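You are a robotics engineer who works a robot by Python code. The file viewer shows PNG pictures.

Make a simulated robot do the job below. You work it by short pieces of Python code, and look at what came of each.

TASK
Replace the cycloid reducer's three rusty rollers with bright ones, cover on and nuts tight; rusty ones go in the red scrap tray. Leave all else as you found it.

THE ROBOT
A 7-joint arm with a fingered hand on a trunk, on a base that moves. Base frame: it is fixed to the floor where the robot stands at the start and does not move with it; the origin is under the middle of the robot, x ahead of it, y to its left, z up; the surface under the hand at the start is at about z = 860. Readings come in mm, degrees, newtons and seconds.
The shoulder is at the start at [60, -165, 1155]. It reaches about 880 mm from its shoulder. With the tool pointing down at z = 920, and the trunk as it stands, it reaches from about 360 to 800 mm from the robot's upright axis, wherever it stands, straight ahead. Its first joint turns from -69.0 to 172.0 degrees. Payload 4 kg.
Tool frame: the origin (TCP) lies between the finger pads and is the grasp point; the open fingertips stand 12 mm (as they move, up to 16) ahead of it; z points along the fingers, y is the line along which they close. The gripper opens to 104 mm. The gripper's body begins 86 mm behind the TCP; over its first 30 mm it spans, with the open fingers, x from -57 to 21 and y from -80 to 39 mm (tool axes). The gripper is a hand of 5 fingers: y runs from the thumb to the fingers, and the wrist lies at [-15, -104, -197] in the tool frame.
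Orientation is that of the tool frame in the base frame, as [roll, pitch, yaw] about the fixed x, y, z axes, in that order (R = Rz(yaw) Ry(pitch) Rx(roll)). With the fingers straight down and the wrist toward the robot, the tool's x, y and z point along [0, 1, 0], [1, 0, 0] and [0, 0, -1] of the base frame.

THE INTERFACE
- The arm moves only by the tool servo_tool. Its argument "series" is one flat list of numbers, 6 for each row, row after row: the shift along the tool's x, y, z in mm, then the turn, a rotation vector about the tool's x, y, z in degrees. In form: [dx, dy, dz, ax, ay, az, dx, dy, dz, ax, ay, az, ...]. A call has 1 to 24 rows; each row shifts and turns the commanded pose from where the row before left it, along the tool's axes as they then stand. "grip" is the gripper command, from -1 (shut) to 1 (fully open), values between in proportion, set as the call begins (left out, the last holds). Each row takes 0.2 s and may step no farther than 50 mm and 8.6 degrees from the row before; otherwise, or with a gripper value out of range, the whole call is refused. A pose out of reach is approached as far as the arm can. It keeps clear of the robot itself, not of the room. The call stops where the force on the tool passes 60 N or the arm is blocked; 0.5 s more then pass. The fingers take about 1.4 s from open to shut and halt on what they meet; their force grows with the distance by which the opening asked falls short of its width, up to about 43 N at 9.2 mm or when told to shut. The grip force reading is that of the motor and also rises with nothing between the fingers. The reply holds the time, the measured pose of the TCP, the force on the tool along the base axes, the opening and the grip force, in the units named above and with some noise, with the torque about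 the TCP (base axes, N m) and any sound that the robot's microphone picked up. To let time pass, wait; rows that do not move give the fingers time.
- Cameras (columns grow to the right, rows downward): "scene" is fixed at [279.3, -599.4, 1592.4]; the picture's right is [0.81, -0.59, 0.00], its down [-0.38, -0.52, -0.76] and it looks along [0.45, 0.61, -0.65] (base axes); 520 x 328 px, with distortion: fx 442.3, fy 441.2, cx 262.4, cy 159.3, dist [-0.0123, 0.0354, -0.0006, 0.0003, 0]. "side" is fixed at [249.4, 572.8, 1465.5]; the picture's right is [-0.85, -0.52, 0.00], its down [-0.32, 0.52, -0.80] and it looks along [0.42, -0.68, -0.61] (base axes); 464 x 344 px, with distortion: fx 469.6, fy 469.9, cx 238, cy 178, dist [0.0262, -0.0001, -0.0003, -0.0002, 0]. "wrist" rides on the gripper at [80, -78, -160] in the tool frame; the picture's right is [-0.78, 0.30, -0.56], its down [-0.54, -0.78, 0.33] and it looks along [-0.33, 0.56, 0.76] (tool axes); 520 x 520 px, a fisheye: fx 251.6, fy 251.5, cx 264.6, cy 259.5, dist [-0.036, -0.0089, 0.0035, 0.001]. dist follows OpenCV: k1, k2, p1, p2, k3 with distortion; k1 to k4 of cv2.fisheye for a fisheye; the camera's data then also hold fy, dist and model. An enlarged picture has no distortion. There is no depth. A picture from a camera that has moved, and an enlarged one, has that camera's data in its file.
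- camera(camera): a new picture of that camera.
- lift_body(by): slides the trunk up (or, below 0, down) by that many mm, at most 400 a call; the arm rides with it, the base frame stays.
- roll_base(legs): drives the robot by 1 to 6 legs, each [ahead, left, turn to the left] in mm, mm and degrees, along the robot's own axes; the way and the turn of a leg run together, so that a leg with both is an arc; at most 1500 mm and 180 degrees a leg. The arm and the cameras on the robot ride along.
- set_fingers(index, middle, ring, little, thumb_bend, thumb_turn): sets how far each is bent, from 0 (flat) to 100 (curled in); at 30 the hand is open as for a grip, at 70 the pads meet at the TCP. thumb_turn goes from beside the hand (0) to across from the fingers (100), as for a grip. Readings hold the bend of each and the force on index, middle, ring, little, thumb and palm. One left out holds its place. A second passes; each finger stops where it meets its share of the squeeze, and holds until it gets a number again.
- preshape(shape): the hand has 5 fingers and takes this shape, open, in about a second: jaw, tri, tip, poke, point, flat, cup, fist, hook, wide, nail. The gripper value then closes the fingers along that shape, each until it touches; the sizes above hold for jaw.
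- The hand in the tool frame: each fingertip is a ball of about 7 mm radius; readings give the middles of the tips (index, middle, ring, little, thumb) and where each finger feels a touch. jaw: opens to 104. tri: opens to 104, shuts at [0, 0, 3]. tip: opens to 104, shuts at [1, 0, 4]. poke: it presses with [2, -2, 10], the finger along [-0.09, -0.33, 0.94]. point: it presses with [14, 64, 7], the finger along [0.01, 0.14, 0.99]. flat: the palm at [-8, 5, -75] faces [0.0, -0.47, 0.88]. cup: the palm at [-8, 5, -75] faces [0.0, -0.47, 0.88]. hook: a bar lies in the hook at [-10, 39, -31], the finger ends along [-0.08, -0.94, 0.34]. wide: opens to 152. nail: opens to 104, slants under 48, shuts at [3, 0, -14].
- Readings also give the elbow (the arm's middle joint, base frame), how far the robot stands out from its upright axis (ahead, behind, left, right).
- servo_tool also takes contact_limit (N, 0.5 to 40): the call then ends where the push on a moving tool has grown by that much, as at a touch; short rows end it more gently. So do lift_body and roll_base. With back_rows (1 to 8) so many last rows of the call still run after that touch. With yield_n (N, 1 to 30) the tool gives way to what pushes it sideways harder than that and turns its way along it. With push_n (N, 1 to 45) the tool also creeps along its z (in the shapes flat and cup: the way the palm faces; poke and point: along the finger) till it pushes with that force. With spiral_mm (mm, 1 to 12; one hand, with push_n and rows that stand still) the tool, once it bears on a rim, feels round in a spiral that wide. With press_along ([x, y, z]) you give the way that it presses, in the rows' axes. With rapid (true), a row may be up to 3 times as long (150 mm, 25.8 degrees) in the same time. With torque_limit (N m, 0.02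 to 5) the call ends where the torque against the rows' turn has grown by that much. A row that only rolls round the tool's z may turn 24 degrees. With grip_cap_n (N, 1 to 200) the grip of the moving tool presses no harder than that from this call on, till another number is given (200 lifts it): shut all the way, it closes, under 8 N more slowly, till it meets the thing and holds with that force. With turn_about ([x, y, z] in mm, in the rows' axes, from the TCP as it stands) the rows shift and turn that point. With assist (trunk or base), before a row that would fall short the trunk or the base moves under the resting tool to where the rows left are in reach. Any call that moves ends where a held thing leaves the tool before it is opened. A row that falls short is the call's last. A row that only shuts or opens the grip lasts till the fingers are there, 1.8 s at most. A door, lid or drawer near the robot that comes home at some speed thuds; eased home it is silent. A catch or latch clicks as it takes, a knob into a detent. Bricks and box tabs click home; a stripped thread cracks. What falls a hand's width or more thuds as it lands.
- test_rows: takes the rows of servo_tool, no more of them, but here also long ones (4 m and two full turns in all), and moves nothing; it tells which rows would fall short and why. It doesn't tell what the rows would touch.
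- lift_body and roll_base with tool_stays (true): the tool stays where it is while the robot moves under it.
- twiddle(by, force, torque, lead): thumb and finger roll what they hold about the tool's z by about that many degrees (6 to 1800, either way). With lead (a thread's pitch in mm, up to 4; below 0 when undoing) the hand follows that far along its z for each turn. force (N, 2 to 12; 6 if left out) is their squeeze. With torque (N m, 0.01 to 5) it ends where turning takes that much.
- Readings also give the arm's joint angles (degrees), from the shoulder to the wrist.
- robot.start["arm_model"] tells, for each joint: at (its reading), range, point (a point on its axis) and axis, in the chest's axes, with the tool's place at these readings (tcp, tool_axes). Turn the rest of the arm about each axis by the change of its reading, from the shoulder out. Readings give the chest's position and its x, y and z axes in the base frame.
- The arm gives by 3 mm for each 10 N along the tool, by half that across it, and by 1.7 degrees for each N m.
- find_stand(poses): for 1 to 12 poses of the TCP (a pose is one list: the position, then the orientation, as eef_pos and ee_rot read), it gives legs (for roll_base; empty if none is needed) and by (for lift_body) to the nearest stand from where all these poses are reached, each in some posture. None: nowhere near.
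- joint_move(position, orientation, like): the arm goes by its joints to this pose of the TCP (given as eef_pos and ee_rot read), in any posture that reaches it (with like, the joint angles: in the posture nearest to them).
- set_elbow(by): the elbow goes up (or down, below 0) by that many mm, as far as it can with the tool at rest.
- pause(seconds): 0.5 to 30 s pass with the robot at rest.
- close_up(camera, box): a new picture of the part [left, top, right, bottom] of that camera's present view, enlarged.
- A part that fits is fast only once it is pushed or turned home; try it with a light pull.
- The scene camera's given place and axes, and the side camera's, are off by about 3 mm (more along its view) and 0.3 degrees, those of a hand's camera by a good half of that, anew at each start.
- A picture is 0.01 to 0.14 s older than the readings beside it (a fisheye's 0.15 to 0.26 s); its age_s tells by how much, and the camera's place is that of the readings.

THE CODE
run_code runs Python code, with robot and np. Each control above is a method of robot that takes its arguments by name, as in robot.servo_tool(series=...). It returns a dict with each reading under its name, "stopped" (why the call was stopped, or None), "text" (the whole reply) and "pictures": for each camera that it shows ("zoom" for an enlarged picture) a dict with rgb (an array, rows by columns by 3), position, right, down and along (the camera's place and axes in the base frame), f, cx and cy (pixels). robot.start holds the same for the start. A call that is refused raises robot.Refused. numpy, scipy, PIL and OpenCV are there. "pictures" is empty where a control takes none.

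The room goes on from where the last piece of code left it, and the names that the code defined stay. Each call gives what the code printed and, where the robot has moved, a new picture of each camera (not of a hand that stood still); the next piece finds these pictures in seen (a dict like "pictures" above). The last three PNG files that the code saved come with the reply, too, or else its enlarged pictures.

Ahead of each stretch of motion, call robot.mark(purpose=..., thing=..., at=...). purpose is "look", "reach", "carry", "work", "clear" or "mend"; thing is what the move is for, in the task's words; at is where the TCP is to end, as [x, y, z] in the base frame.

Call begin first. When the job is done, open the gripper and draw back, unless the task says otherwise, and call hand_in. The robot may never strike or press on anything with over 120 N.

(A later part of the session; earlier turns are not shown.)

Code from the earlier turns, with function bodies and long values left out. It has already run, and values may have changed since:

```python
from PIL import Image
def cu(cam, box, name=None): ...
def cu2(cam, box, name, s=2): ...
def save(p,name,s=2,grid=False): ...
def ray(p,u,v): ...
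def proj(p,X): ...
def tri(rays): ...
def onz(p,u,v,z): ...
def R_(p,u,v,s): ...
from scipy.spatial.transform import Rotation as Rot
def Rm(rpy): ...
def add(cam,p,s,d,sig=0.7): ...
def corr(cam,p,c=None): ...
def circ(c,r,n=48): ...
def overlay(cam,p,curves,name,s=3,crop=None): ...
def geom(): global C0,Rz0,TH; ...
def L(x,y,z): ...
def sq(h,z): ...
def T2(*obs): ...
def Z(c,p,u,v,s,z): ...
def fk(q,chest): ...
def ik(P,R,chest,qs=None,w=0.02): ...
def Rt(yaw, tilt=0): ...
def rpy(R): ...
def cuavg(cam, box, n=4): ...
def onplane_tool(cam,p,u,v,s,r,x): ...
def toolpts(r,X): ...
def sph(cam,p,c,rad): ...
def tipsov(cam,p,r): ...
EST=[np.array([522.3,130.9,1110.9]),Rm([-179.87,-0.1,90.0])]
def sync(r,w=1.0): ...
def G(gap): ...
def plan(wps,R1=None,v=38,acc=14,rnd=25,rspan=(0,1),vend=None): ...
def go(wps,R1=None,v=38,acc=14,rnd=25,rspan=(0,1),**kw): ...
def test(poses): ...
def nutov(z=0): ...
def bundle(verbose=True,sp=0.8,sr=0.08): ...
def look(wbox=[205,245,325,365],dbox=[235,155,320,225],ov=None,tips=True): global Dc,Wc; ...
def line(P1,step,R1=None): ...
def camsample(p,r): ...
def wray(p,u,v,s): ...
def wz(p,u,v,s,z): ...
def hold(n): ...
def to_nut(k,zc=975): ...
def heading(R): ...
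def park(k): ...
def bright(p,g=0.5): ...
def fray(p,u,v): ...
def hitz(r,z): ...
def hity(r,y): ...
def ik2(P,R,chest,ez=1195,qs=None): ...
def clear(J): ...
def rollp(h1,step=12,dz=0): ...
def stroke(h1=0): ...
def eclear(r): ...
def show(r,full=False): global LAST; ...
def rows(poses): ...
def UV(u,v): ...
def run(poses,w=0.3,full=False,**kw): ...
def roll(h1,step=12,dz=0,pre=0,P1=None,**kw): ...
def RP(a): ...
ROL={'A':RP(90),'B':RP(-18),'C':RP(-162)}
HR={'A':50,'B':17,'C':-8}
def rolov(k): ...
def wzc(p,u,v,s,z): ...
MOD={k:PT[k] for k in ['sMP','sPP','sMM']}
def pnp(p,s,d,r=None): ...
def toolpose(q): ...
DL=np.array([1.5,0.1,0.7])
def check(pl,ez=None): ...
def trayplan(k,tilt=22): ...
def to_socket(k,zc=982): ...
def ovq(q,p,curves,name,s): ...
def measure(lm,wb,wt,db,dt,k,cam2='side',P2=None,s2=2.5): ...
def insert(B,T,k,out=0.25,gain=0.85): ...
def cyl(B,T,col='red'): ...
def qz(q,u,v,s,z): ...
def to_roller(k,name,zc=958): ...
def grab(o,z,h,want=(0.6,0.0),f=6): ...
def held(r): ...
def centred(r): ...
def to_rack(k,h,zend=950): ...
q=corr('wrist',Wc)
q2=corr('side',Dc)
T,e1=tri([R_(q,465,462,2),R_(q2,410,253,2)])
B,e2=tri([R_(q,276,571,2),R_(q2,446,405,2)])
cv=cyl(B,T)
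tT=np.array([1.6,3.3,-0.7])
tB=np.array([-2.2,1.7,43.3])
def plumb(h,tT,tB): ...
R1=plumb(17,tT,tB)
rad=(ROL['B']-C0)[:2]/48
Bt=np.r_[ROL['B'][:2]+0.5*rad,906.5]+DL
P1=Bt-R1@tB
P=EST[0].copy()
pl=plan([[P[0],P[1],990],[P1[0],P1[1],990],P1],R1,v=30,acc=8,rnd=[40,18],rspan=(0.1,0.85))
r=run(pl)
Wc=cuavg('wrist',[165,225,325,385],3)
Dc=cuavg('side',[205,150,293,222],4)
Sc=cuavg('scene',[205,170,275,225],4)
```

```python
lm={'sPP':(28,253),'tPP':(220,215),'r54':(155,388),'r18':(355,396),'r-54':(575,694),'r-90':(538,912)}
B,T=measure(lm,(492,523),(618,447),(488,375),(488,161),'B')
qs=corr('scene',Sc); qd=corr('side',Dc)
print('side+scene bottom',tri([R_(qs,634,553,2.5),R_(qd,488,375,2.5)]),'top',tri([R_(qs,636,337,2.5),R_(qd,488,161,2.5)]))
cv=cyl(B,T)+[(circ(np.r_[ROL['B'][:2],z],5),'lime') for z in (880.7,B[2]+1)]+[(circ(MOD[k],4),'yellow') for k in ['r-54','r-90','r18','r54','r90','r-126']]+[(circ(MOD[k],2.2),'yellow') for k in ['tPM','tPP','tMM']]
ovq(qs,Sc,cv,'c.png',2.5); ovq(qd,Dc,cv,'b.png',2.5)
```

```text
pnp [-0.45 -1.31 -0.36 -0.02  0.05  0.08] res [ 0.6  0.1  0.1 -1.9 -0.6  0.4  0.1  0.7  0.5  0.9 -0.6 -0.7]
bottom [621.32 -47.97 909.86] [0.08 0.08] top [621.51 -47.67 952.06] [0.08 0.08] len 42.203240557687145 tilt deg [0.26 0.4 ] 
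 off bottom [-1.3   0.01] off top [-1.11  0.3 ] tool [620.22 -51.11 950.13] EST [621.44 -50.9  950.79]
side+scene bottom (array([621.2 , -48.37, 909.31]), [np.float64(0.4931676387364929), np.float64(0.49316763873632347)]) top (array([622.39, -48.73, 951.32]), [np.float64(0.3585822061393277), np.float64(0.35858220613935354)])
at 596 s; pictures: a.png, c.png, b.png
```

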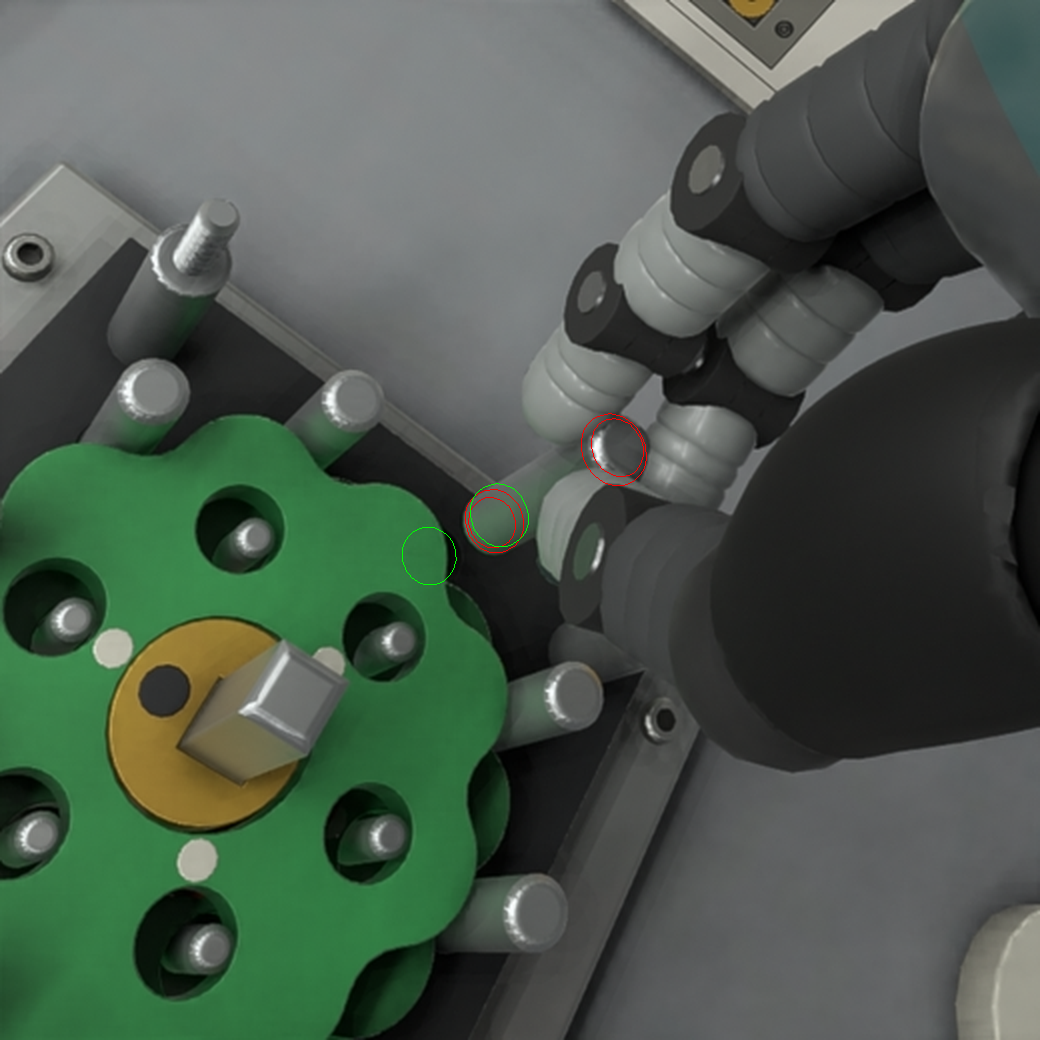

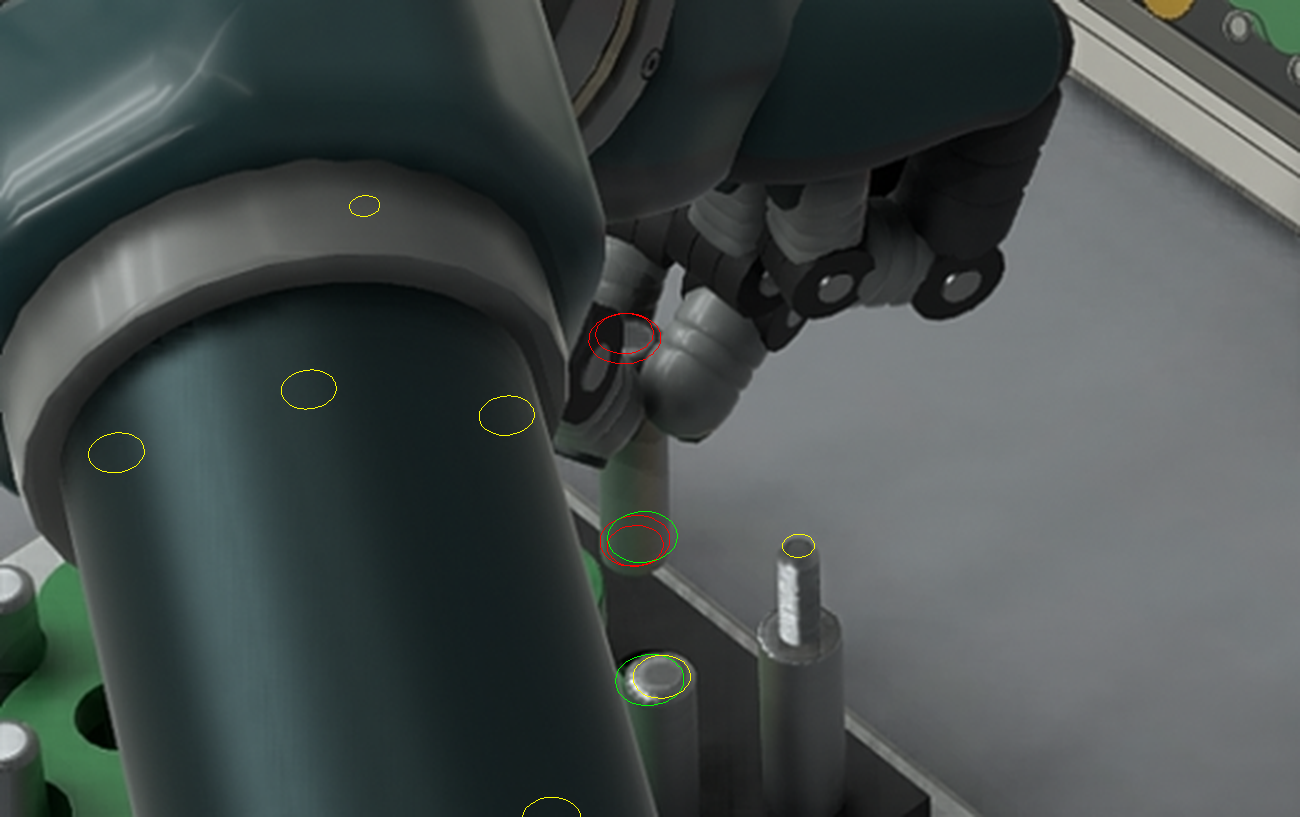

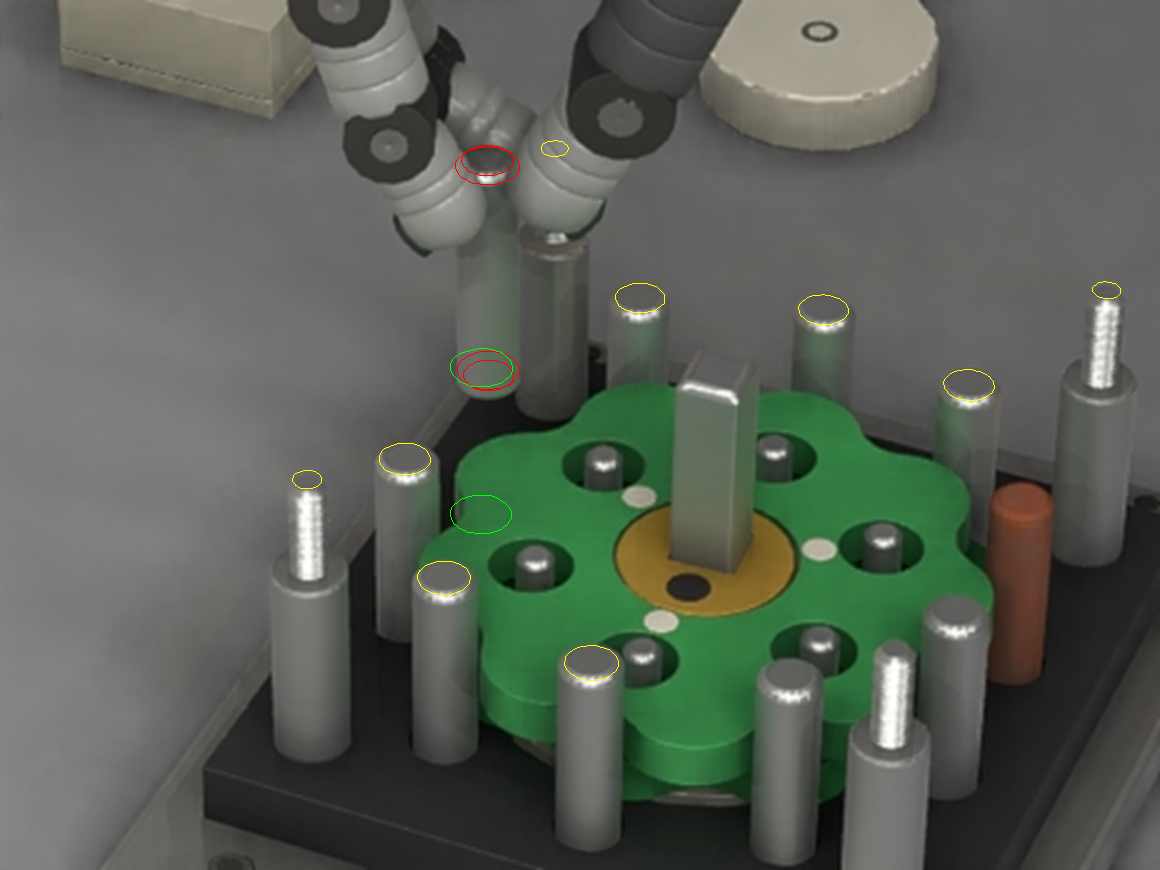

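```python
B=np.array([621.25,-48.1,908.2]); T=np.array([621.8,-48.05,951.9])
a=(T-B)/np.linalg.norm(T-B); dR=Rot.from_rotvec(0.7*np.cross(a,[0,0,1])).as_matrix()
Bt=np.r_[ROL['B'][:2]+0.7*rad,904.0]
d=Bt+dR@(T-B)-T; P1=EST[0]+d; R1=dR@EST[1]; print(d)
pl=line(P1,2.2,R1); n=6
pl+=[(P1+[0,0,-20.5*(i+1)/n],R1) for i in range(n)]
r=run(pl,contact_limit=2,w=0.15); print(r['fingertips'],r.get('touch'),r['finger forces'])
Wc=cuavg('wrist',[165,225,325,385],3); save(Wc,'a.png',2)
Dc=cuavg('side',[205,150,293,222],4); save(Dc,'b.png',2.5)
Sc=cuavg('scene',[205,180,275,235],4); save(Sc,'c.png',2.5)
```

```text
[ 1.68 -0.04 -4.2 ]
t 598.7 pos [624.0, -51.3, 924.2] rot [177.5, -5.1, 107.1] F [0.3, -0.4, -0.4] T [0.0, 0.03, 0.0] gap 2.7 ff 3.8 3.4 clr 116 stop None []
    err [ 0.88 -0.36 -1.89] [ 0.2   0.09 -0.03]
[[9.5, 8.4, 4.3], [-9.0, 3.1, 1.5], [-25.5, -5.0, -65.3], [-37.8, -6.4, -70.2], [0.0, -8.4, 1.8]] [[4.9, 5.9, 3.5], [-4.0, 2.6, 2.1], None, None, [0.3, -2.5, 2.2]] [3.8, 2.9, 0.0, 0.0, 3.4, 0.1]
at 599 s; pictures: scene, wrist, side, a.png, b.png, c.png
```

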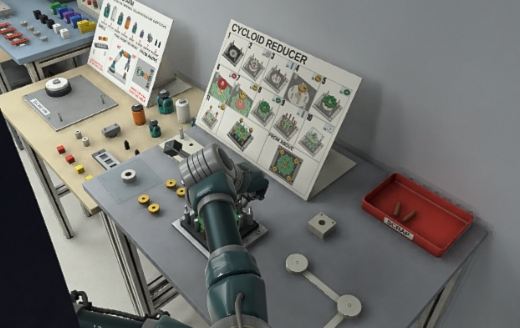

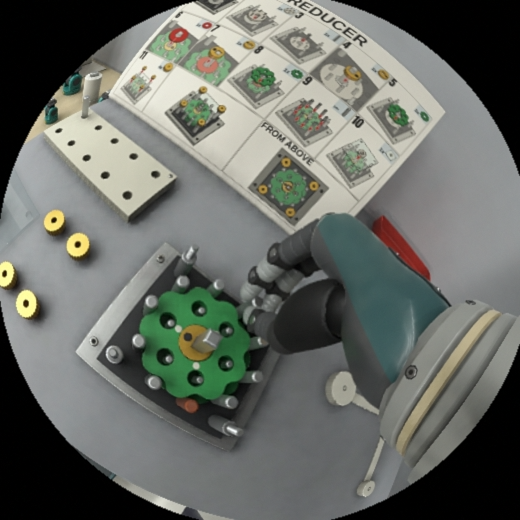

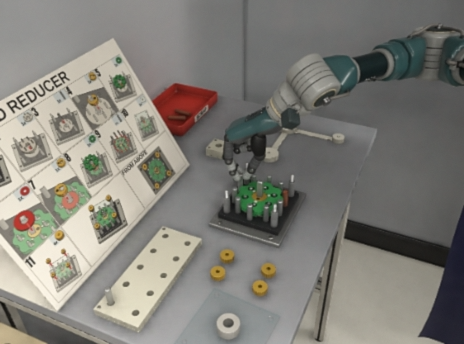

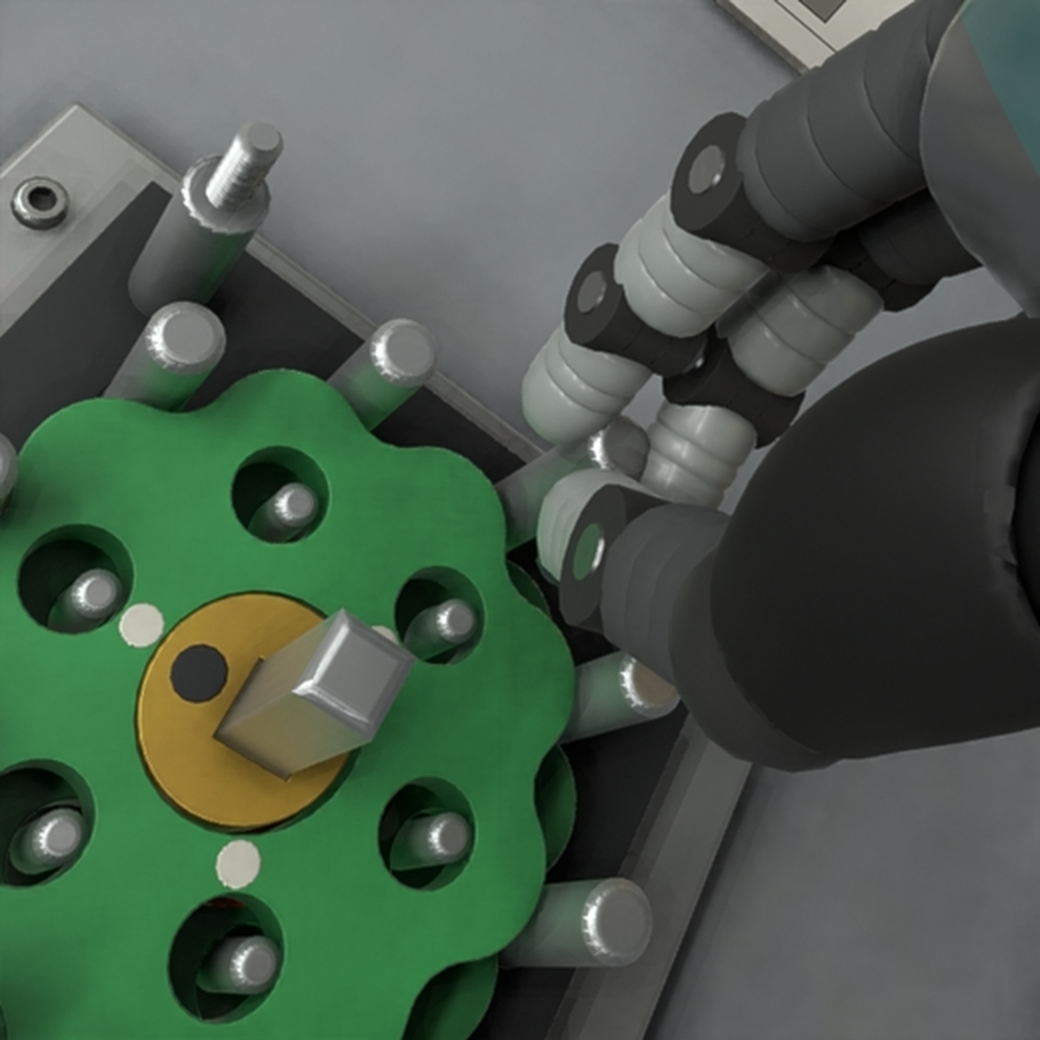

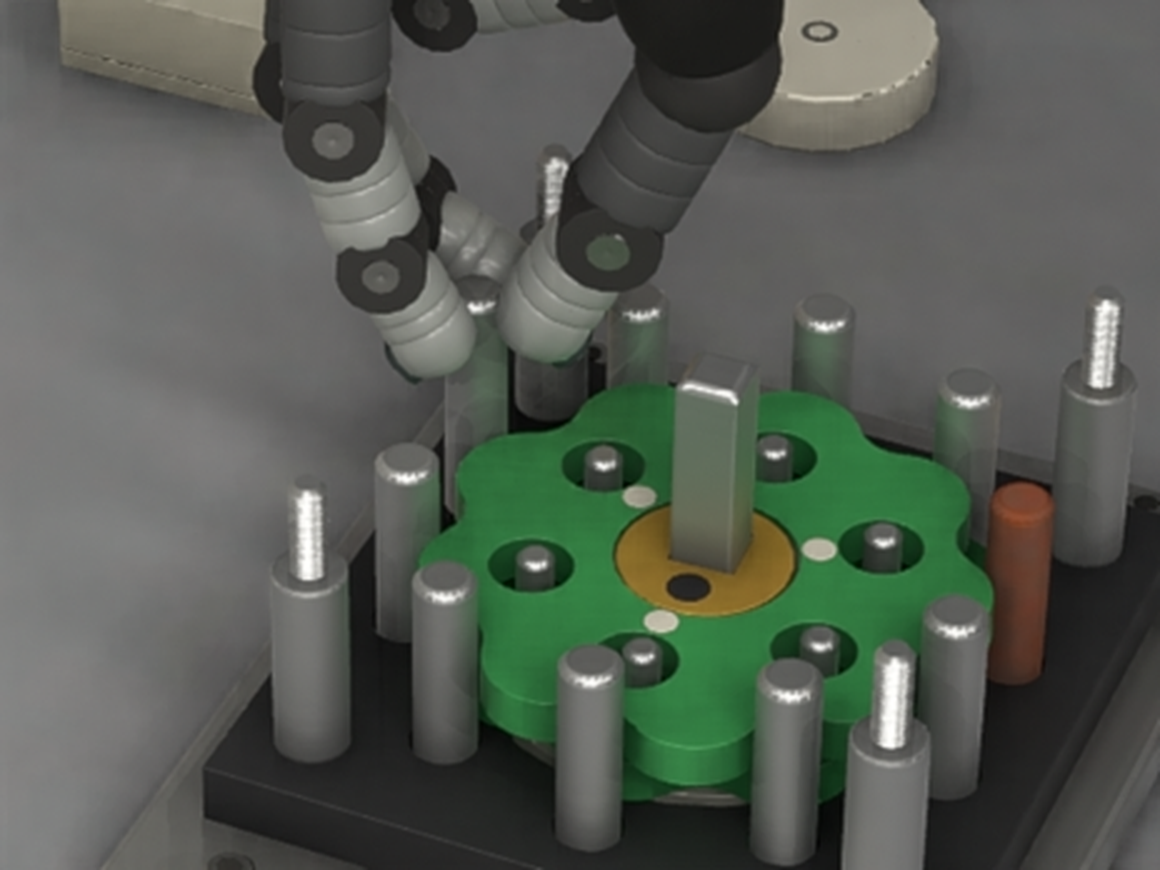

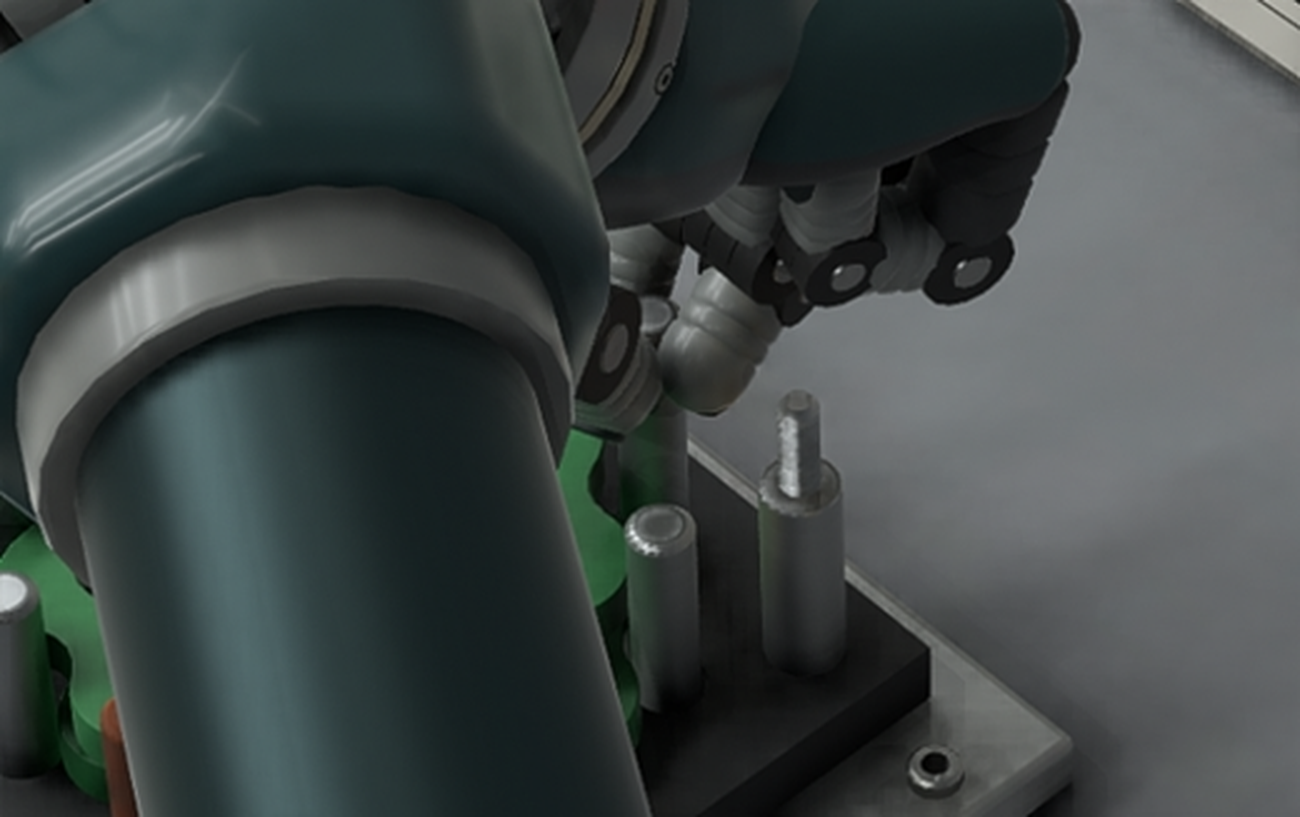

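```python
lm={'sPP':(40,199),'tPP':(261,139),'r54':(188,334),'r18':(405,348),'r-90':(619,920)}
q=pnp(Wc,2,lm); qs=corr('scene',Sc); qd=corr('side',Dc)
print('top wrist+side',tri([R_(q,618,447,2),R_(qd,478,290,2.5)]),'side+scene',tri([R_(qs,655,315,2.5),R_(qd,478,290,2.5)]))
N=ROL['B'][:2]
def axis_ov(N,z0,z1,q,col='lime'):
    v=np.r_[N,z0]-q['position']; u=np.cross(v,[0,0,1]); u/=np.linalg.norm(u)
    return [(np.array([np.r_[N,z0]+s*5*u,np.r_[N,z1]+s*5*u]),col) for s in (1,-1)]+[(circ(np.r_[N,z0],5),col),(circ(np.r_[N,z1],4),col)]
for qq,pp,nm,s in [(q,Wc,'a.png',2),(qd,Dc,'b.png',2.5),(qs,Sc,'c.png',2.5)]:
    ovq(qq,bright(pp,0.75),axis_ov(N,880.7,927,qq)+axis_ov(MOD['r18'][:2],880.7,913.7,qq,'yellow')+axis_ov(MOD['r-54'][:2],880.7,913.7,qq,'yellow'),nm,s)
Image.open('b.png').crop((340,240,700,660)).resize((900,1050),Image.LANCZOS).save('b.png')
Image.open('c.png').crop((540,270,860,740)).resize((720,1057),Image.LANCZOS).save('c.png')
Image.open('a.png').crop((320,290,720,690)).resize((1000,1000),Image.LANCZOS).save('a.png')
```

```text
pnp [-0.23  0.01  1.16 -0.03  0.04  0.06] res [ 0.4  0.2  0.3 -2.1 -1.   0.9  0.9  0.8 -0.6 -0.4]
top wrist+side (array([623.33, -47.88, 926.2 ]), [np.float64(0.05488952258154632), np.float64(0.054889522581574764)]) side+scene (array([624.32, -49.06, 925.29]), [np.float64(0.3525747190627483), np.float64(0.35257471906271987)])
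at 599 s; pictures: b.png, c.png, a.png
```

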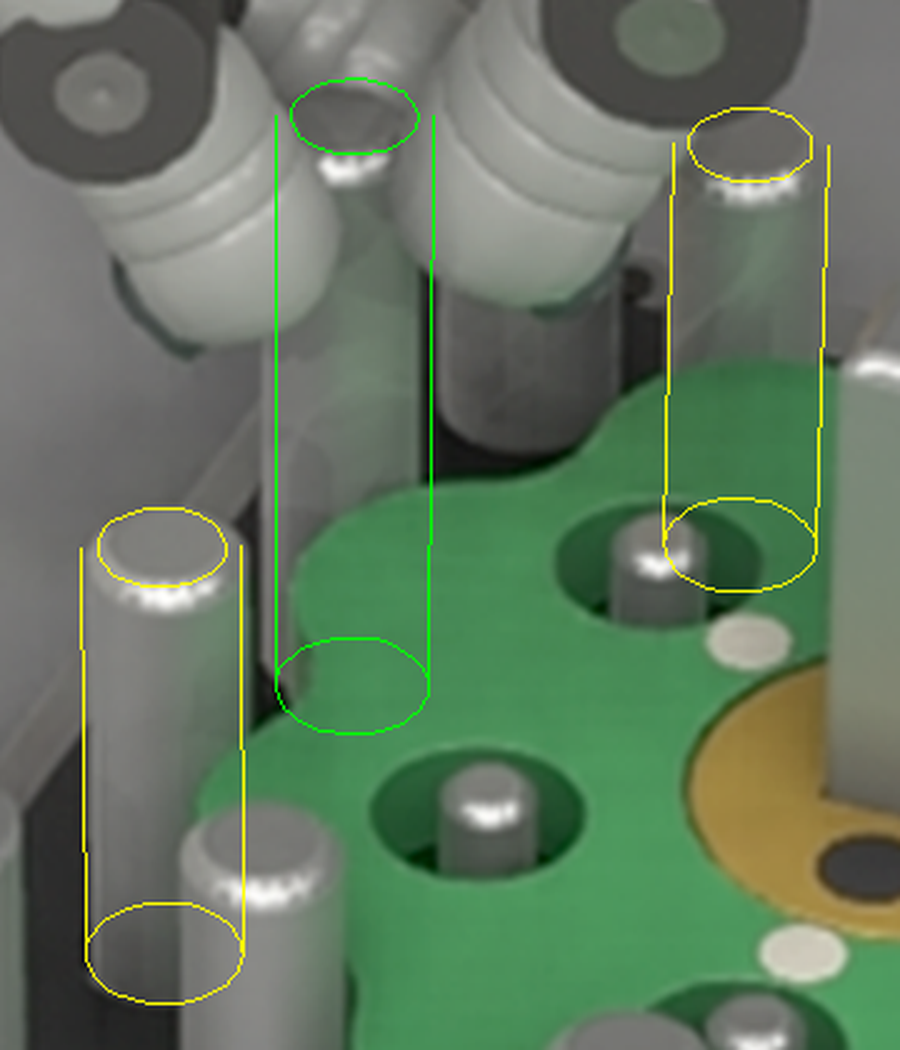

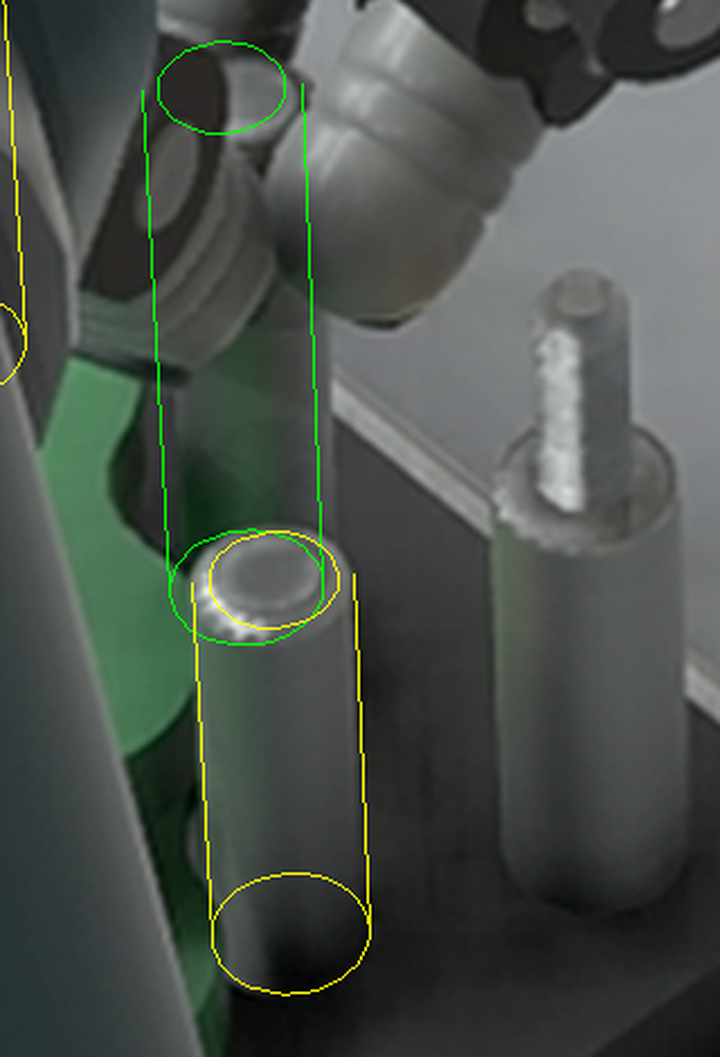

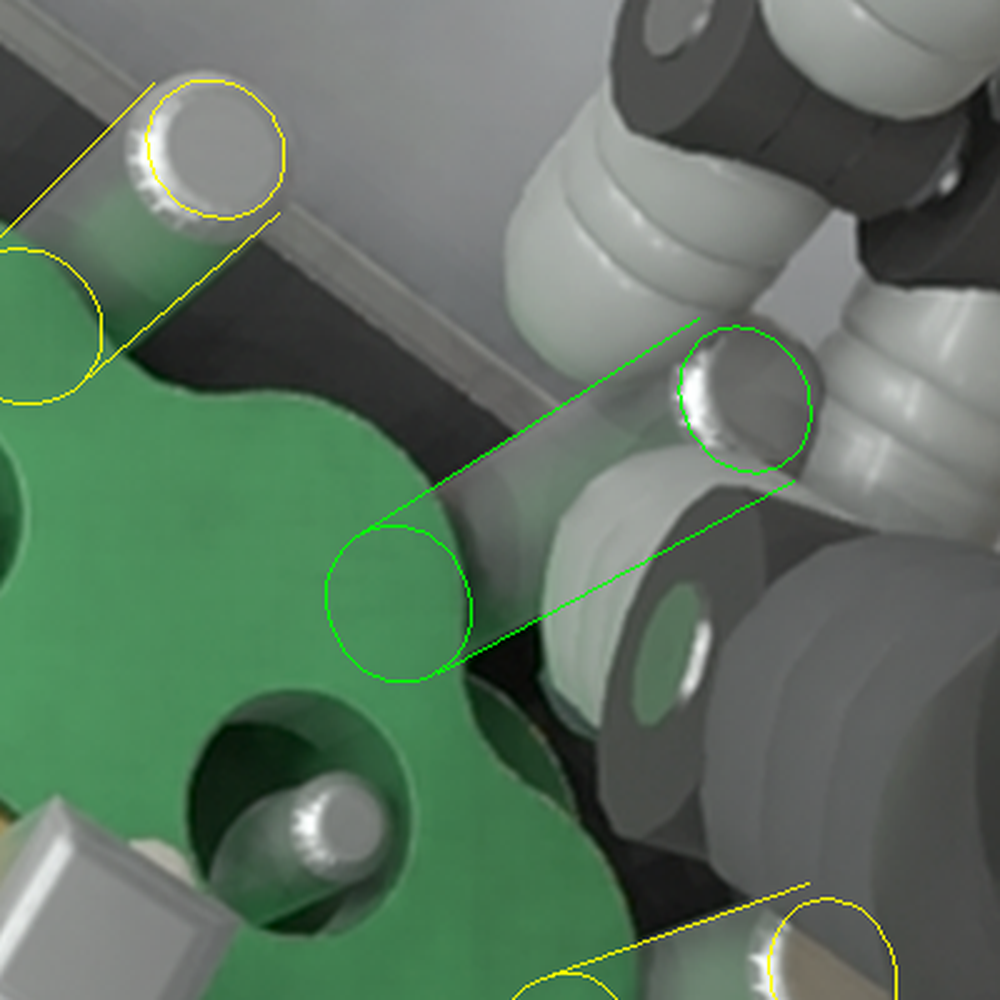

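```python
P1=EST[0]+[-0.8,-0.1,-0.3]
pl=[(P1,EST[1].copy())]+[(P1+[0,0,-z],EST[1].copy()) for z in (1,2,3,4.5,6.5,8.5,10.7)]
r=run(pl,contact_limit=1.8,w=0.15); print(r['fingertips'],r.get('touch'),r['finger forces'])
Wc=cuavg('wrist',[165,225,325,385],3); save(Wc,'a.png',2)
Dc=cuavg('side',[205,150,293,222],4); qd=corr('side',Dc); ovq(qd,Dc,axis_ov(N,880.7,913.7,qd),'b.png',2.5)
Sc=cuavg('scene',[205,180,275,235],4); qs=corr('scene',Sc); ovq(qs,Sc,axis_ov(N,880.7,913.7,qs),'c.png',2.5)
```

```text
t 600.8 pos [622.1, -49.9, 915.3] rot [177.5, -5.1, 107.1] F [-0.5, -0.5, -0.5] T [-0.01, 0.01, 0.0] gap 2.7 ff 3.9 3.4 clr 115 stop None []
    err [-0.35  1.19  0.49] [ 0.17  0.08 -0.03]
[[9.5, 8.4, 4.3], [-9.0, 3.1, 1.5], [-25.5, -5.0, -65.3], [-37.8, -6.4, -70.2], [0.0, -8.4, 1.8]] [[4.9, 5.7, 4.0], [-4.0, 3.0, 2.1], None, None, [0.3, -2.6, 1.8]] [3.9, 2.8, 0.0, 0.0, 3.4, 0.1]
at 601 s; pictures: scene, wrist, side, a.png, b.png, c.png
```

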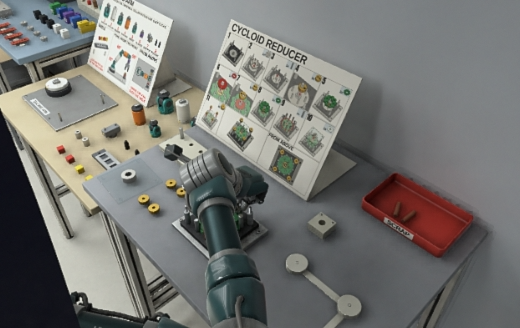

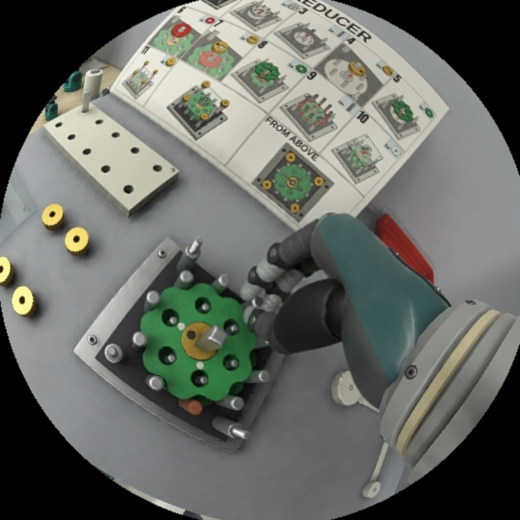

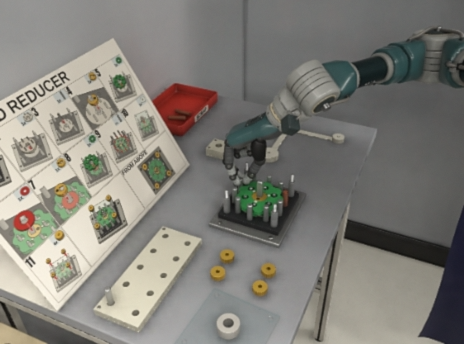

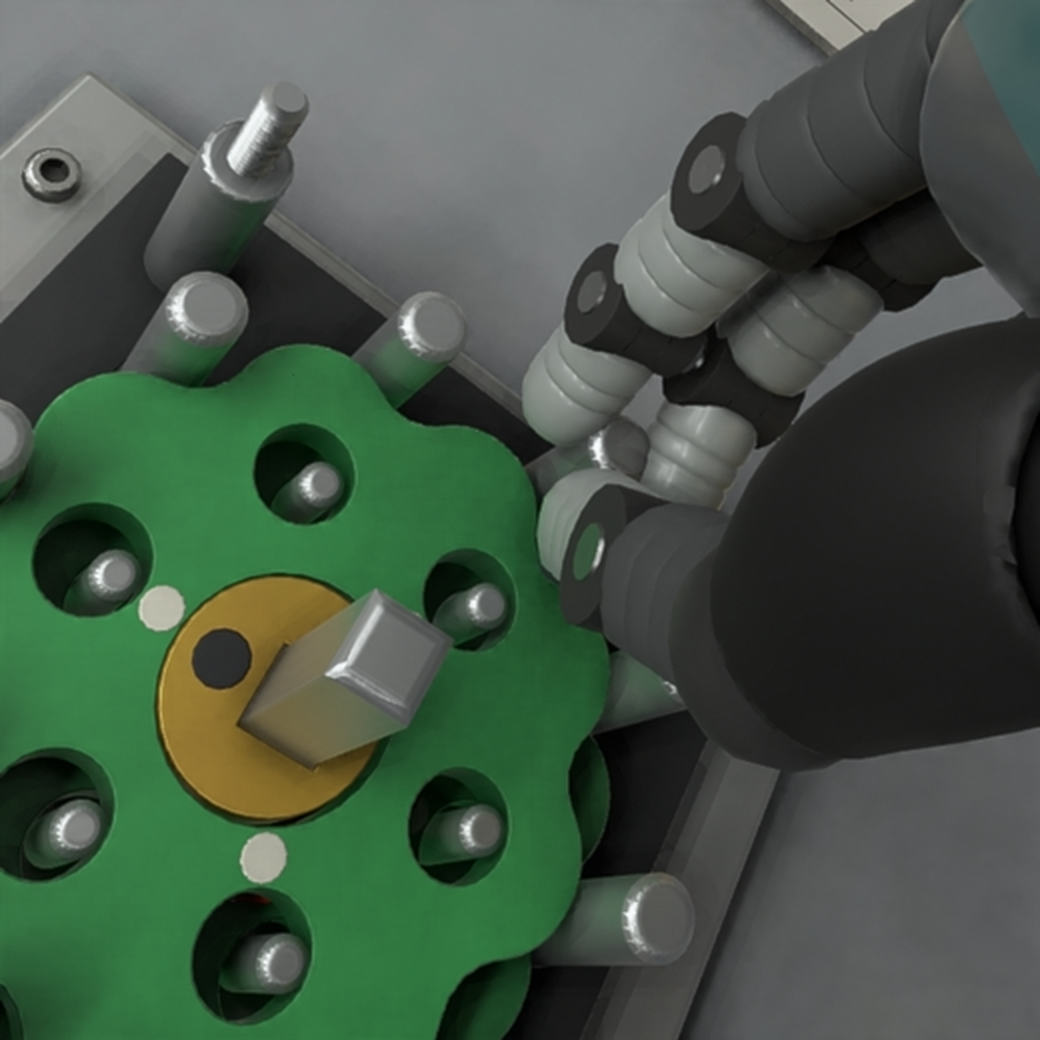

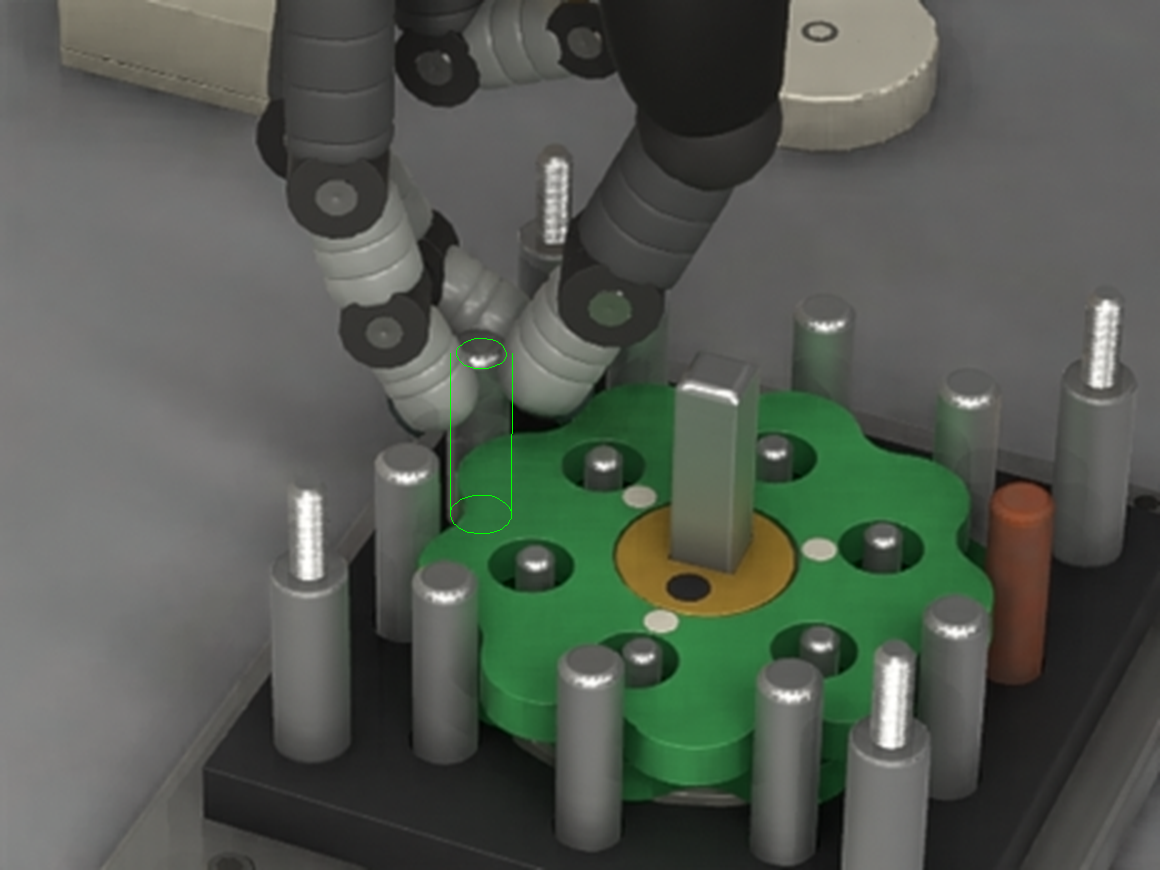

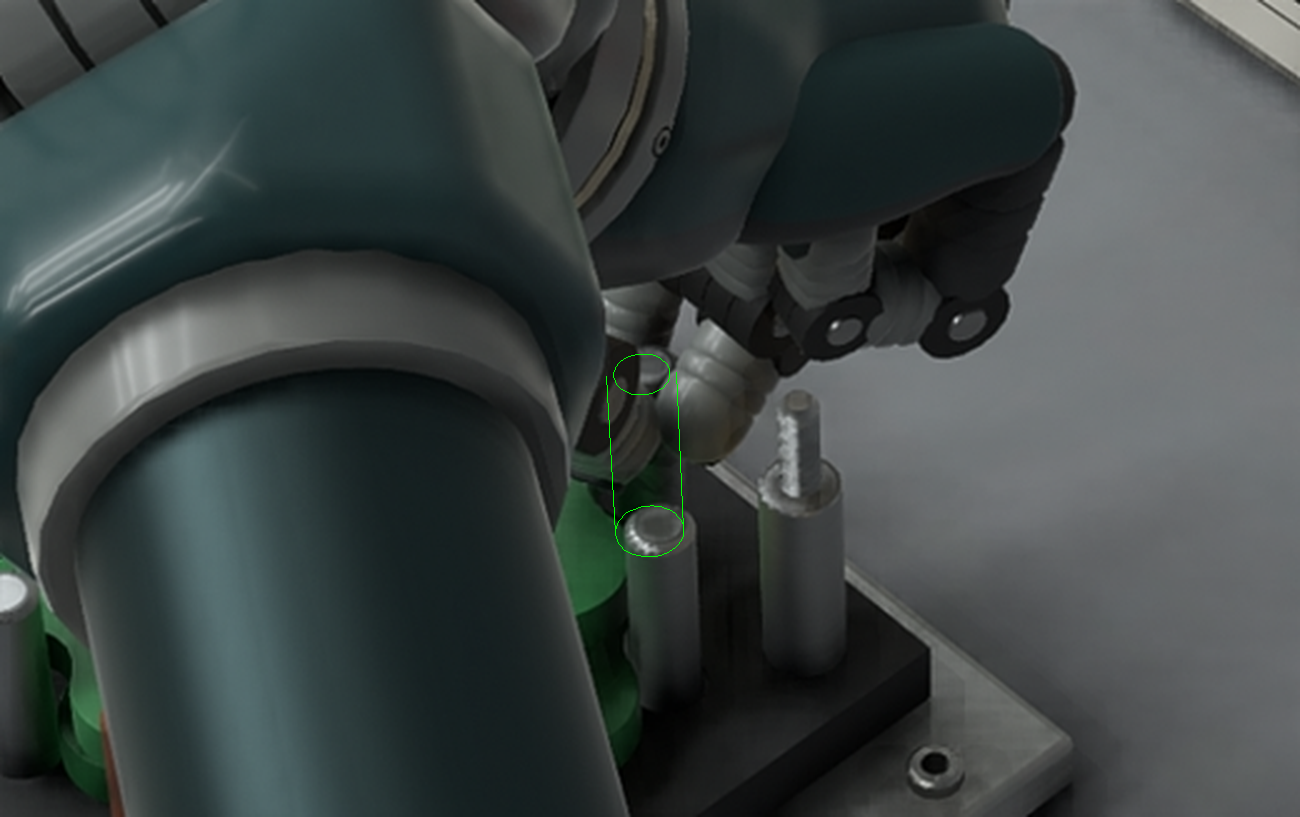

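```python
P=EST[0].copy(); HR['C']=-3; R=Rt(HR['C']); N=ROL['C']+DL-R@[1.0,3.2,0]
pl=plan([[P[0],P[1],960],[N[0],N[1],960],[N[0],N[1],929]],R,v=22,acc=9,rnd=[14,12],rspan=(0.2,0.8)); check(pl)
robot.mark(purpose='clear',thing='bright roller in its socket',at=[float(x) for x in P])
r=run(hold(3),grip=G(16),w=0.15); print(r['fingertips'],r['finger forces'])
if not r['stopped'] and max(r['finger forces'])<1.5:
    robot.mark(purpose='reach',thing='rusty roller near',at=[float(N[0]),float(N[1]),914.8])
    r=run(pl); print(r['fingertips'])
Wc=cuavg('wrist',[165,225,325,385],3); save(Wc,'a.png',2)
Dc=cuavg('side',[215,160,303,232],4); qd=corr('side',Dc); ovq(qd,Dc,axis_ov(ROL['B'][:2],880.7,913.7,qd)+axis_ov(ROL['C'][:2],880.7,913.7,qd),'b.png',2.5)
```

```text
10 rows; clearance [115, 120, 126, 139, 135, 134] max err 0.0 [  74.   44.  -79.  134. -135.   97.  -93.]
t 602.2 pos [622.1, -49.8, 915.5] rot [177.5, -5.1, 107.1] F [-0.3, 0.0, 0.4] T [0.03, -0.02, 0.0] gap 15.5 ff 0.1 0.1 clr 115 stop None []
    err [-0.3   1.11  0.62] [ 0.15  0.06 -0.02]
[[7.6, 16.3, 4.1], [-9.2, 15.6, 3.3], [-25.3, -7.5, -55.5], [-37.0, -8.2, -61.0], [0.6, -16.2, 2.8]] [0.1, 0.0, 0.1, 0.1, 0.1, 0.0]
t 604.6 pos [529.8, -60.1, 927.6] rot [179.9, 0.1, 86.7] F [-0.5, -0.7, 0.3] T [0.02, 0.02, 0.04] gap 15.5 ff 0.0 0.0 clr 137 stop None []
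    err [-0.53  0.33 -1.4 ] [-0.11 -0.09 -0.3 ]
[[7.6, 16.3, 4.1], [-9.2, 15.6, 3.3], [-25.3, -7.5, -55.5], [-35.6, -8.1, -61.4], [0.6, -16.2, 2.8]]
at 605 s; pictures: scene, wrist, side, a.png, b.png
```

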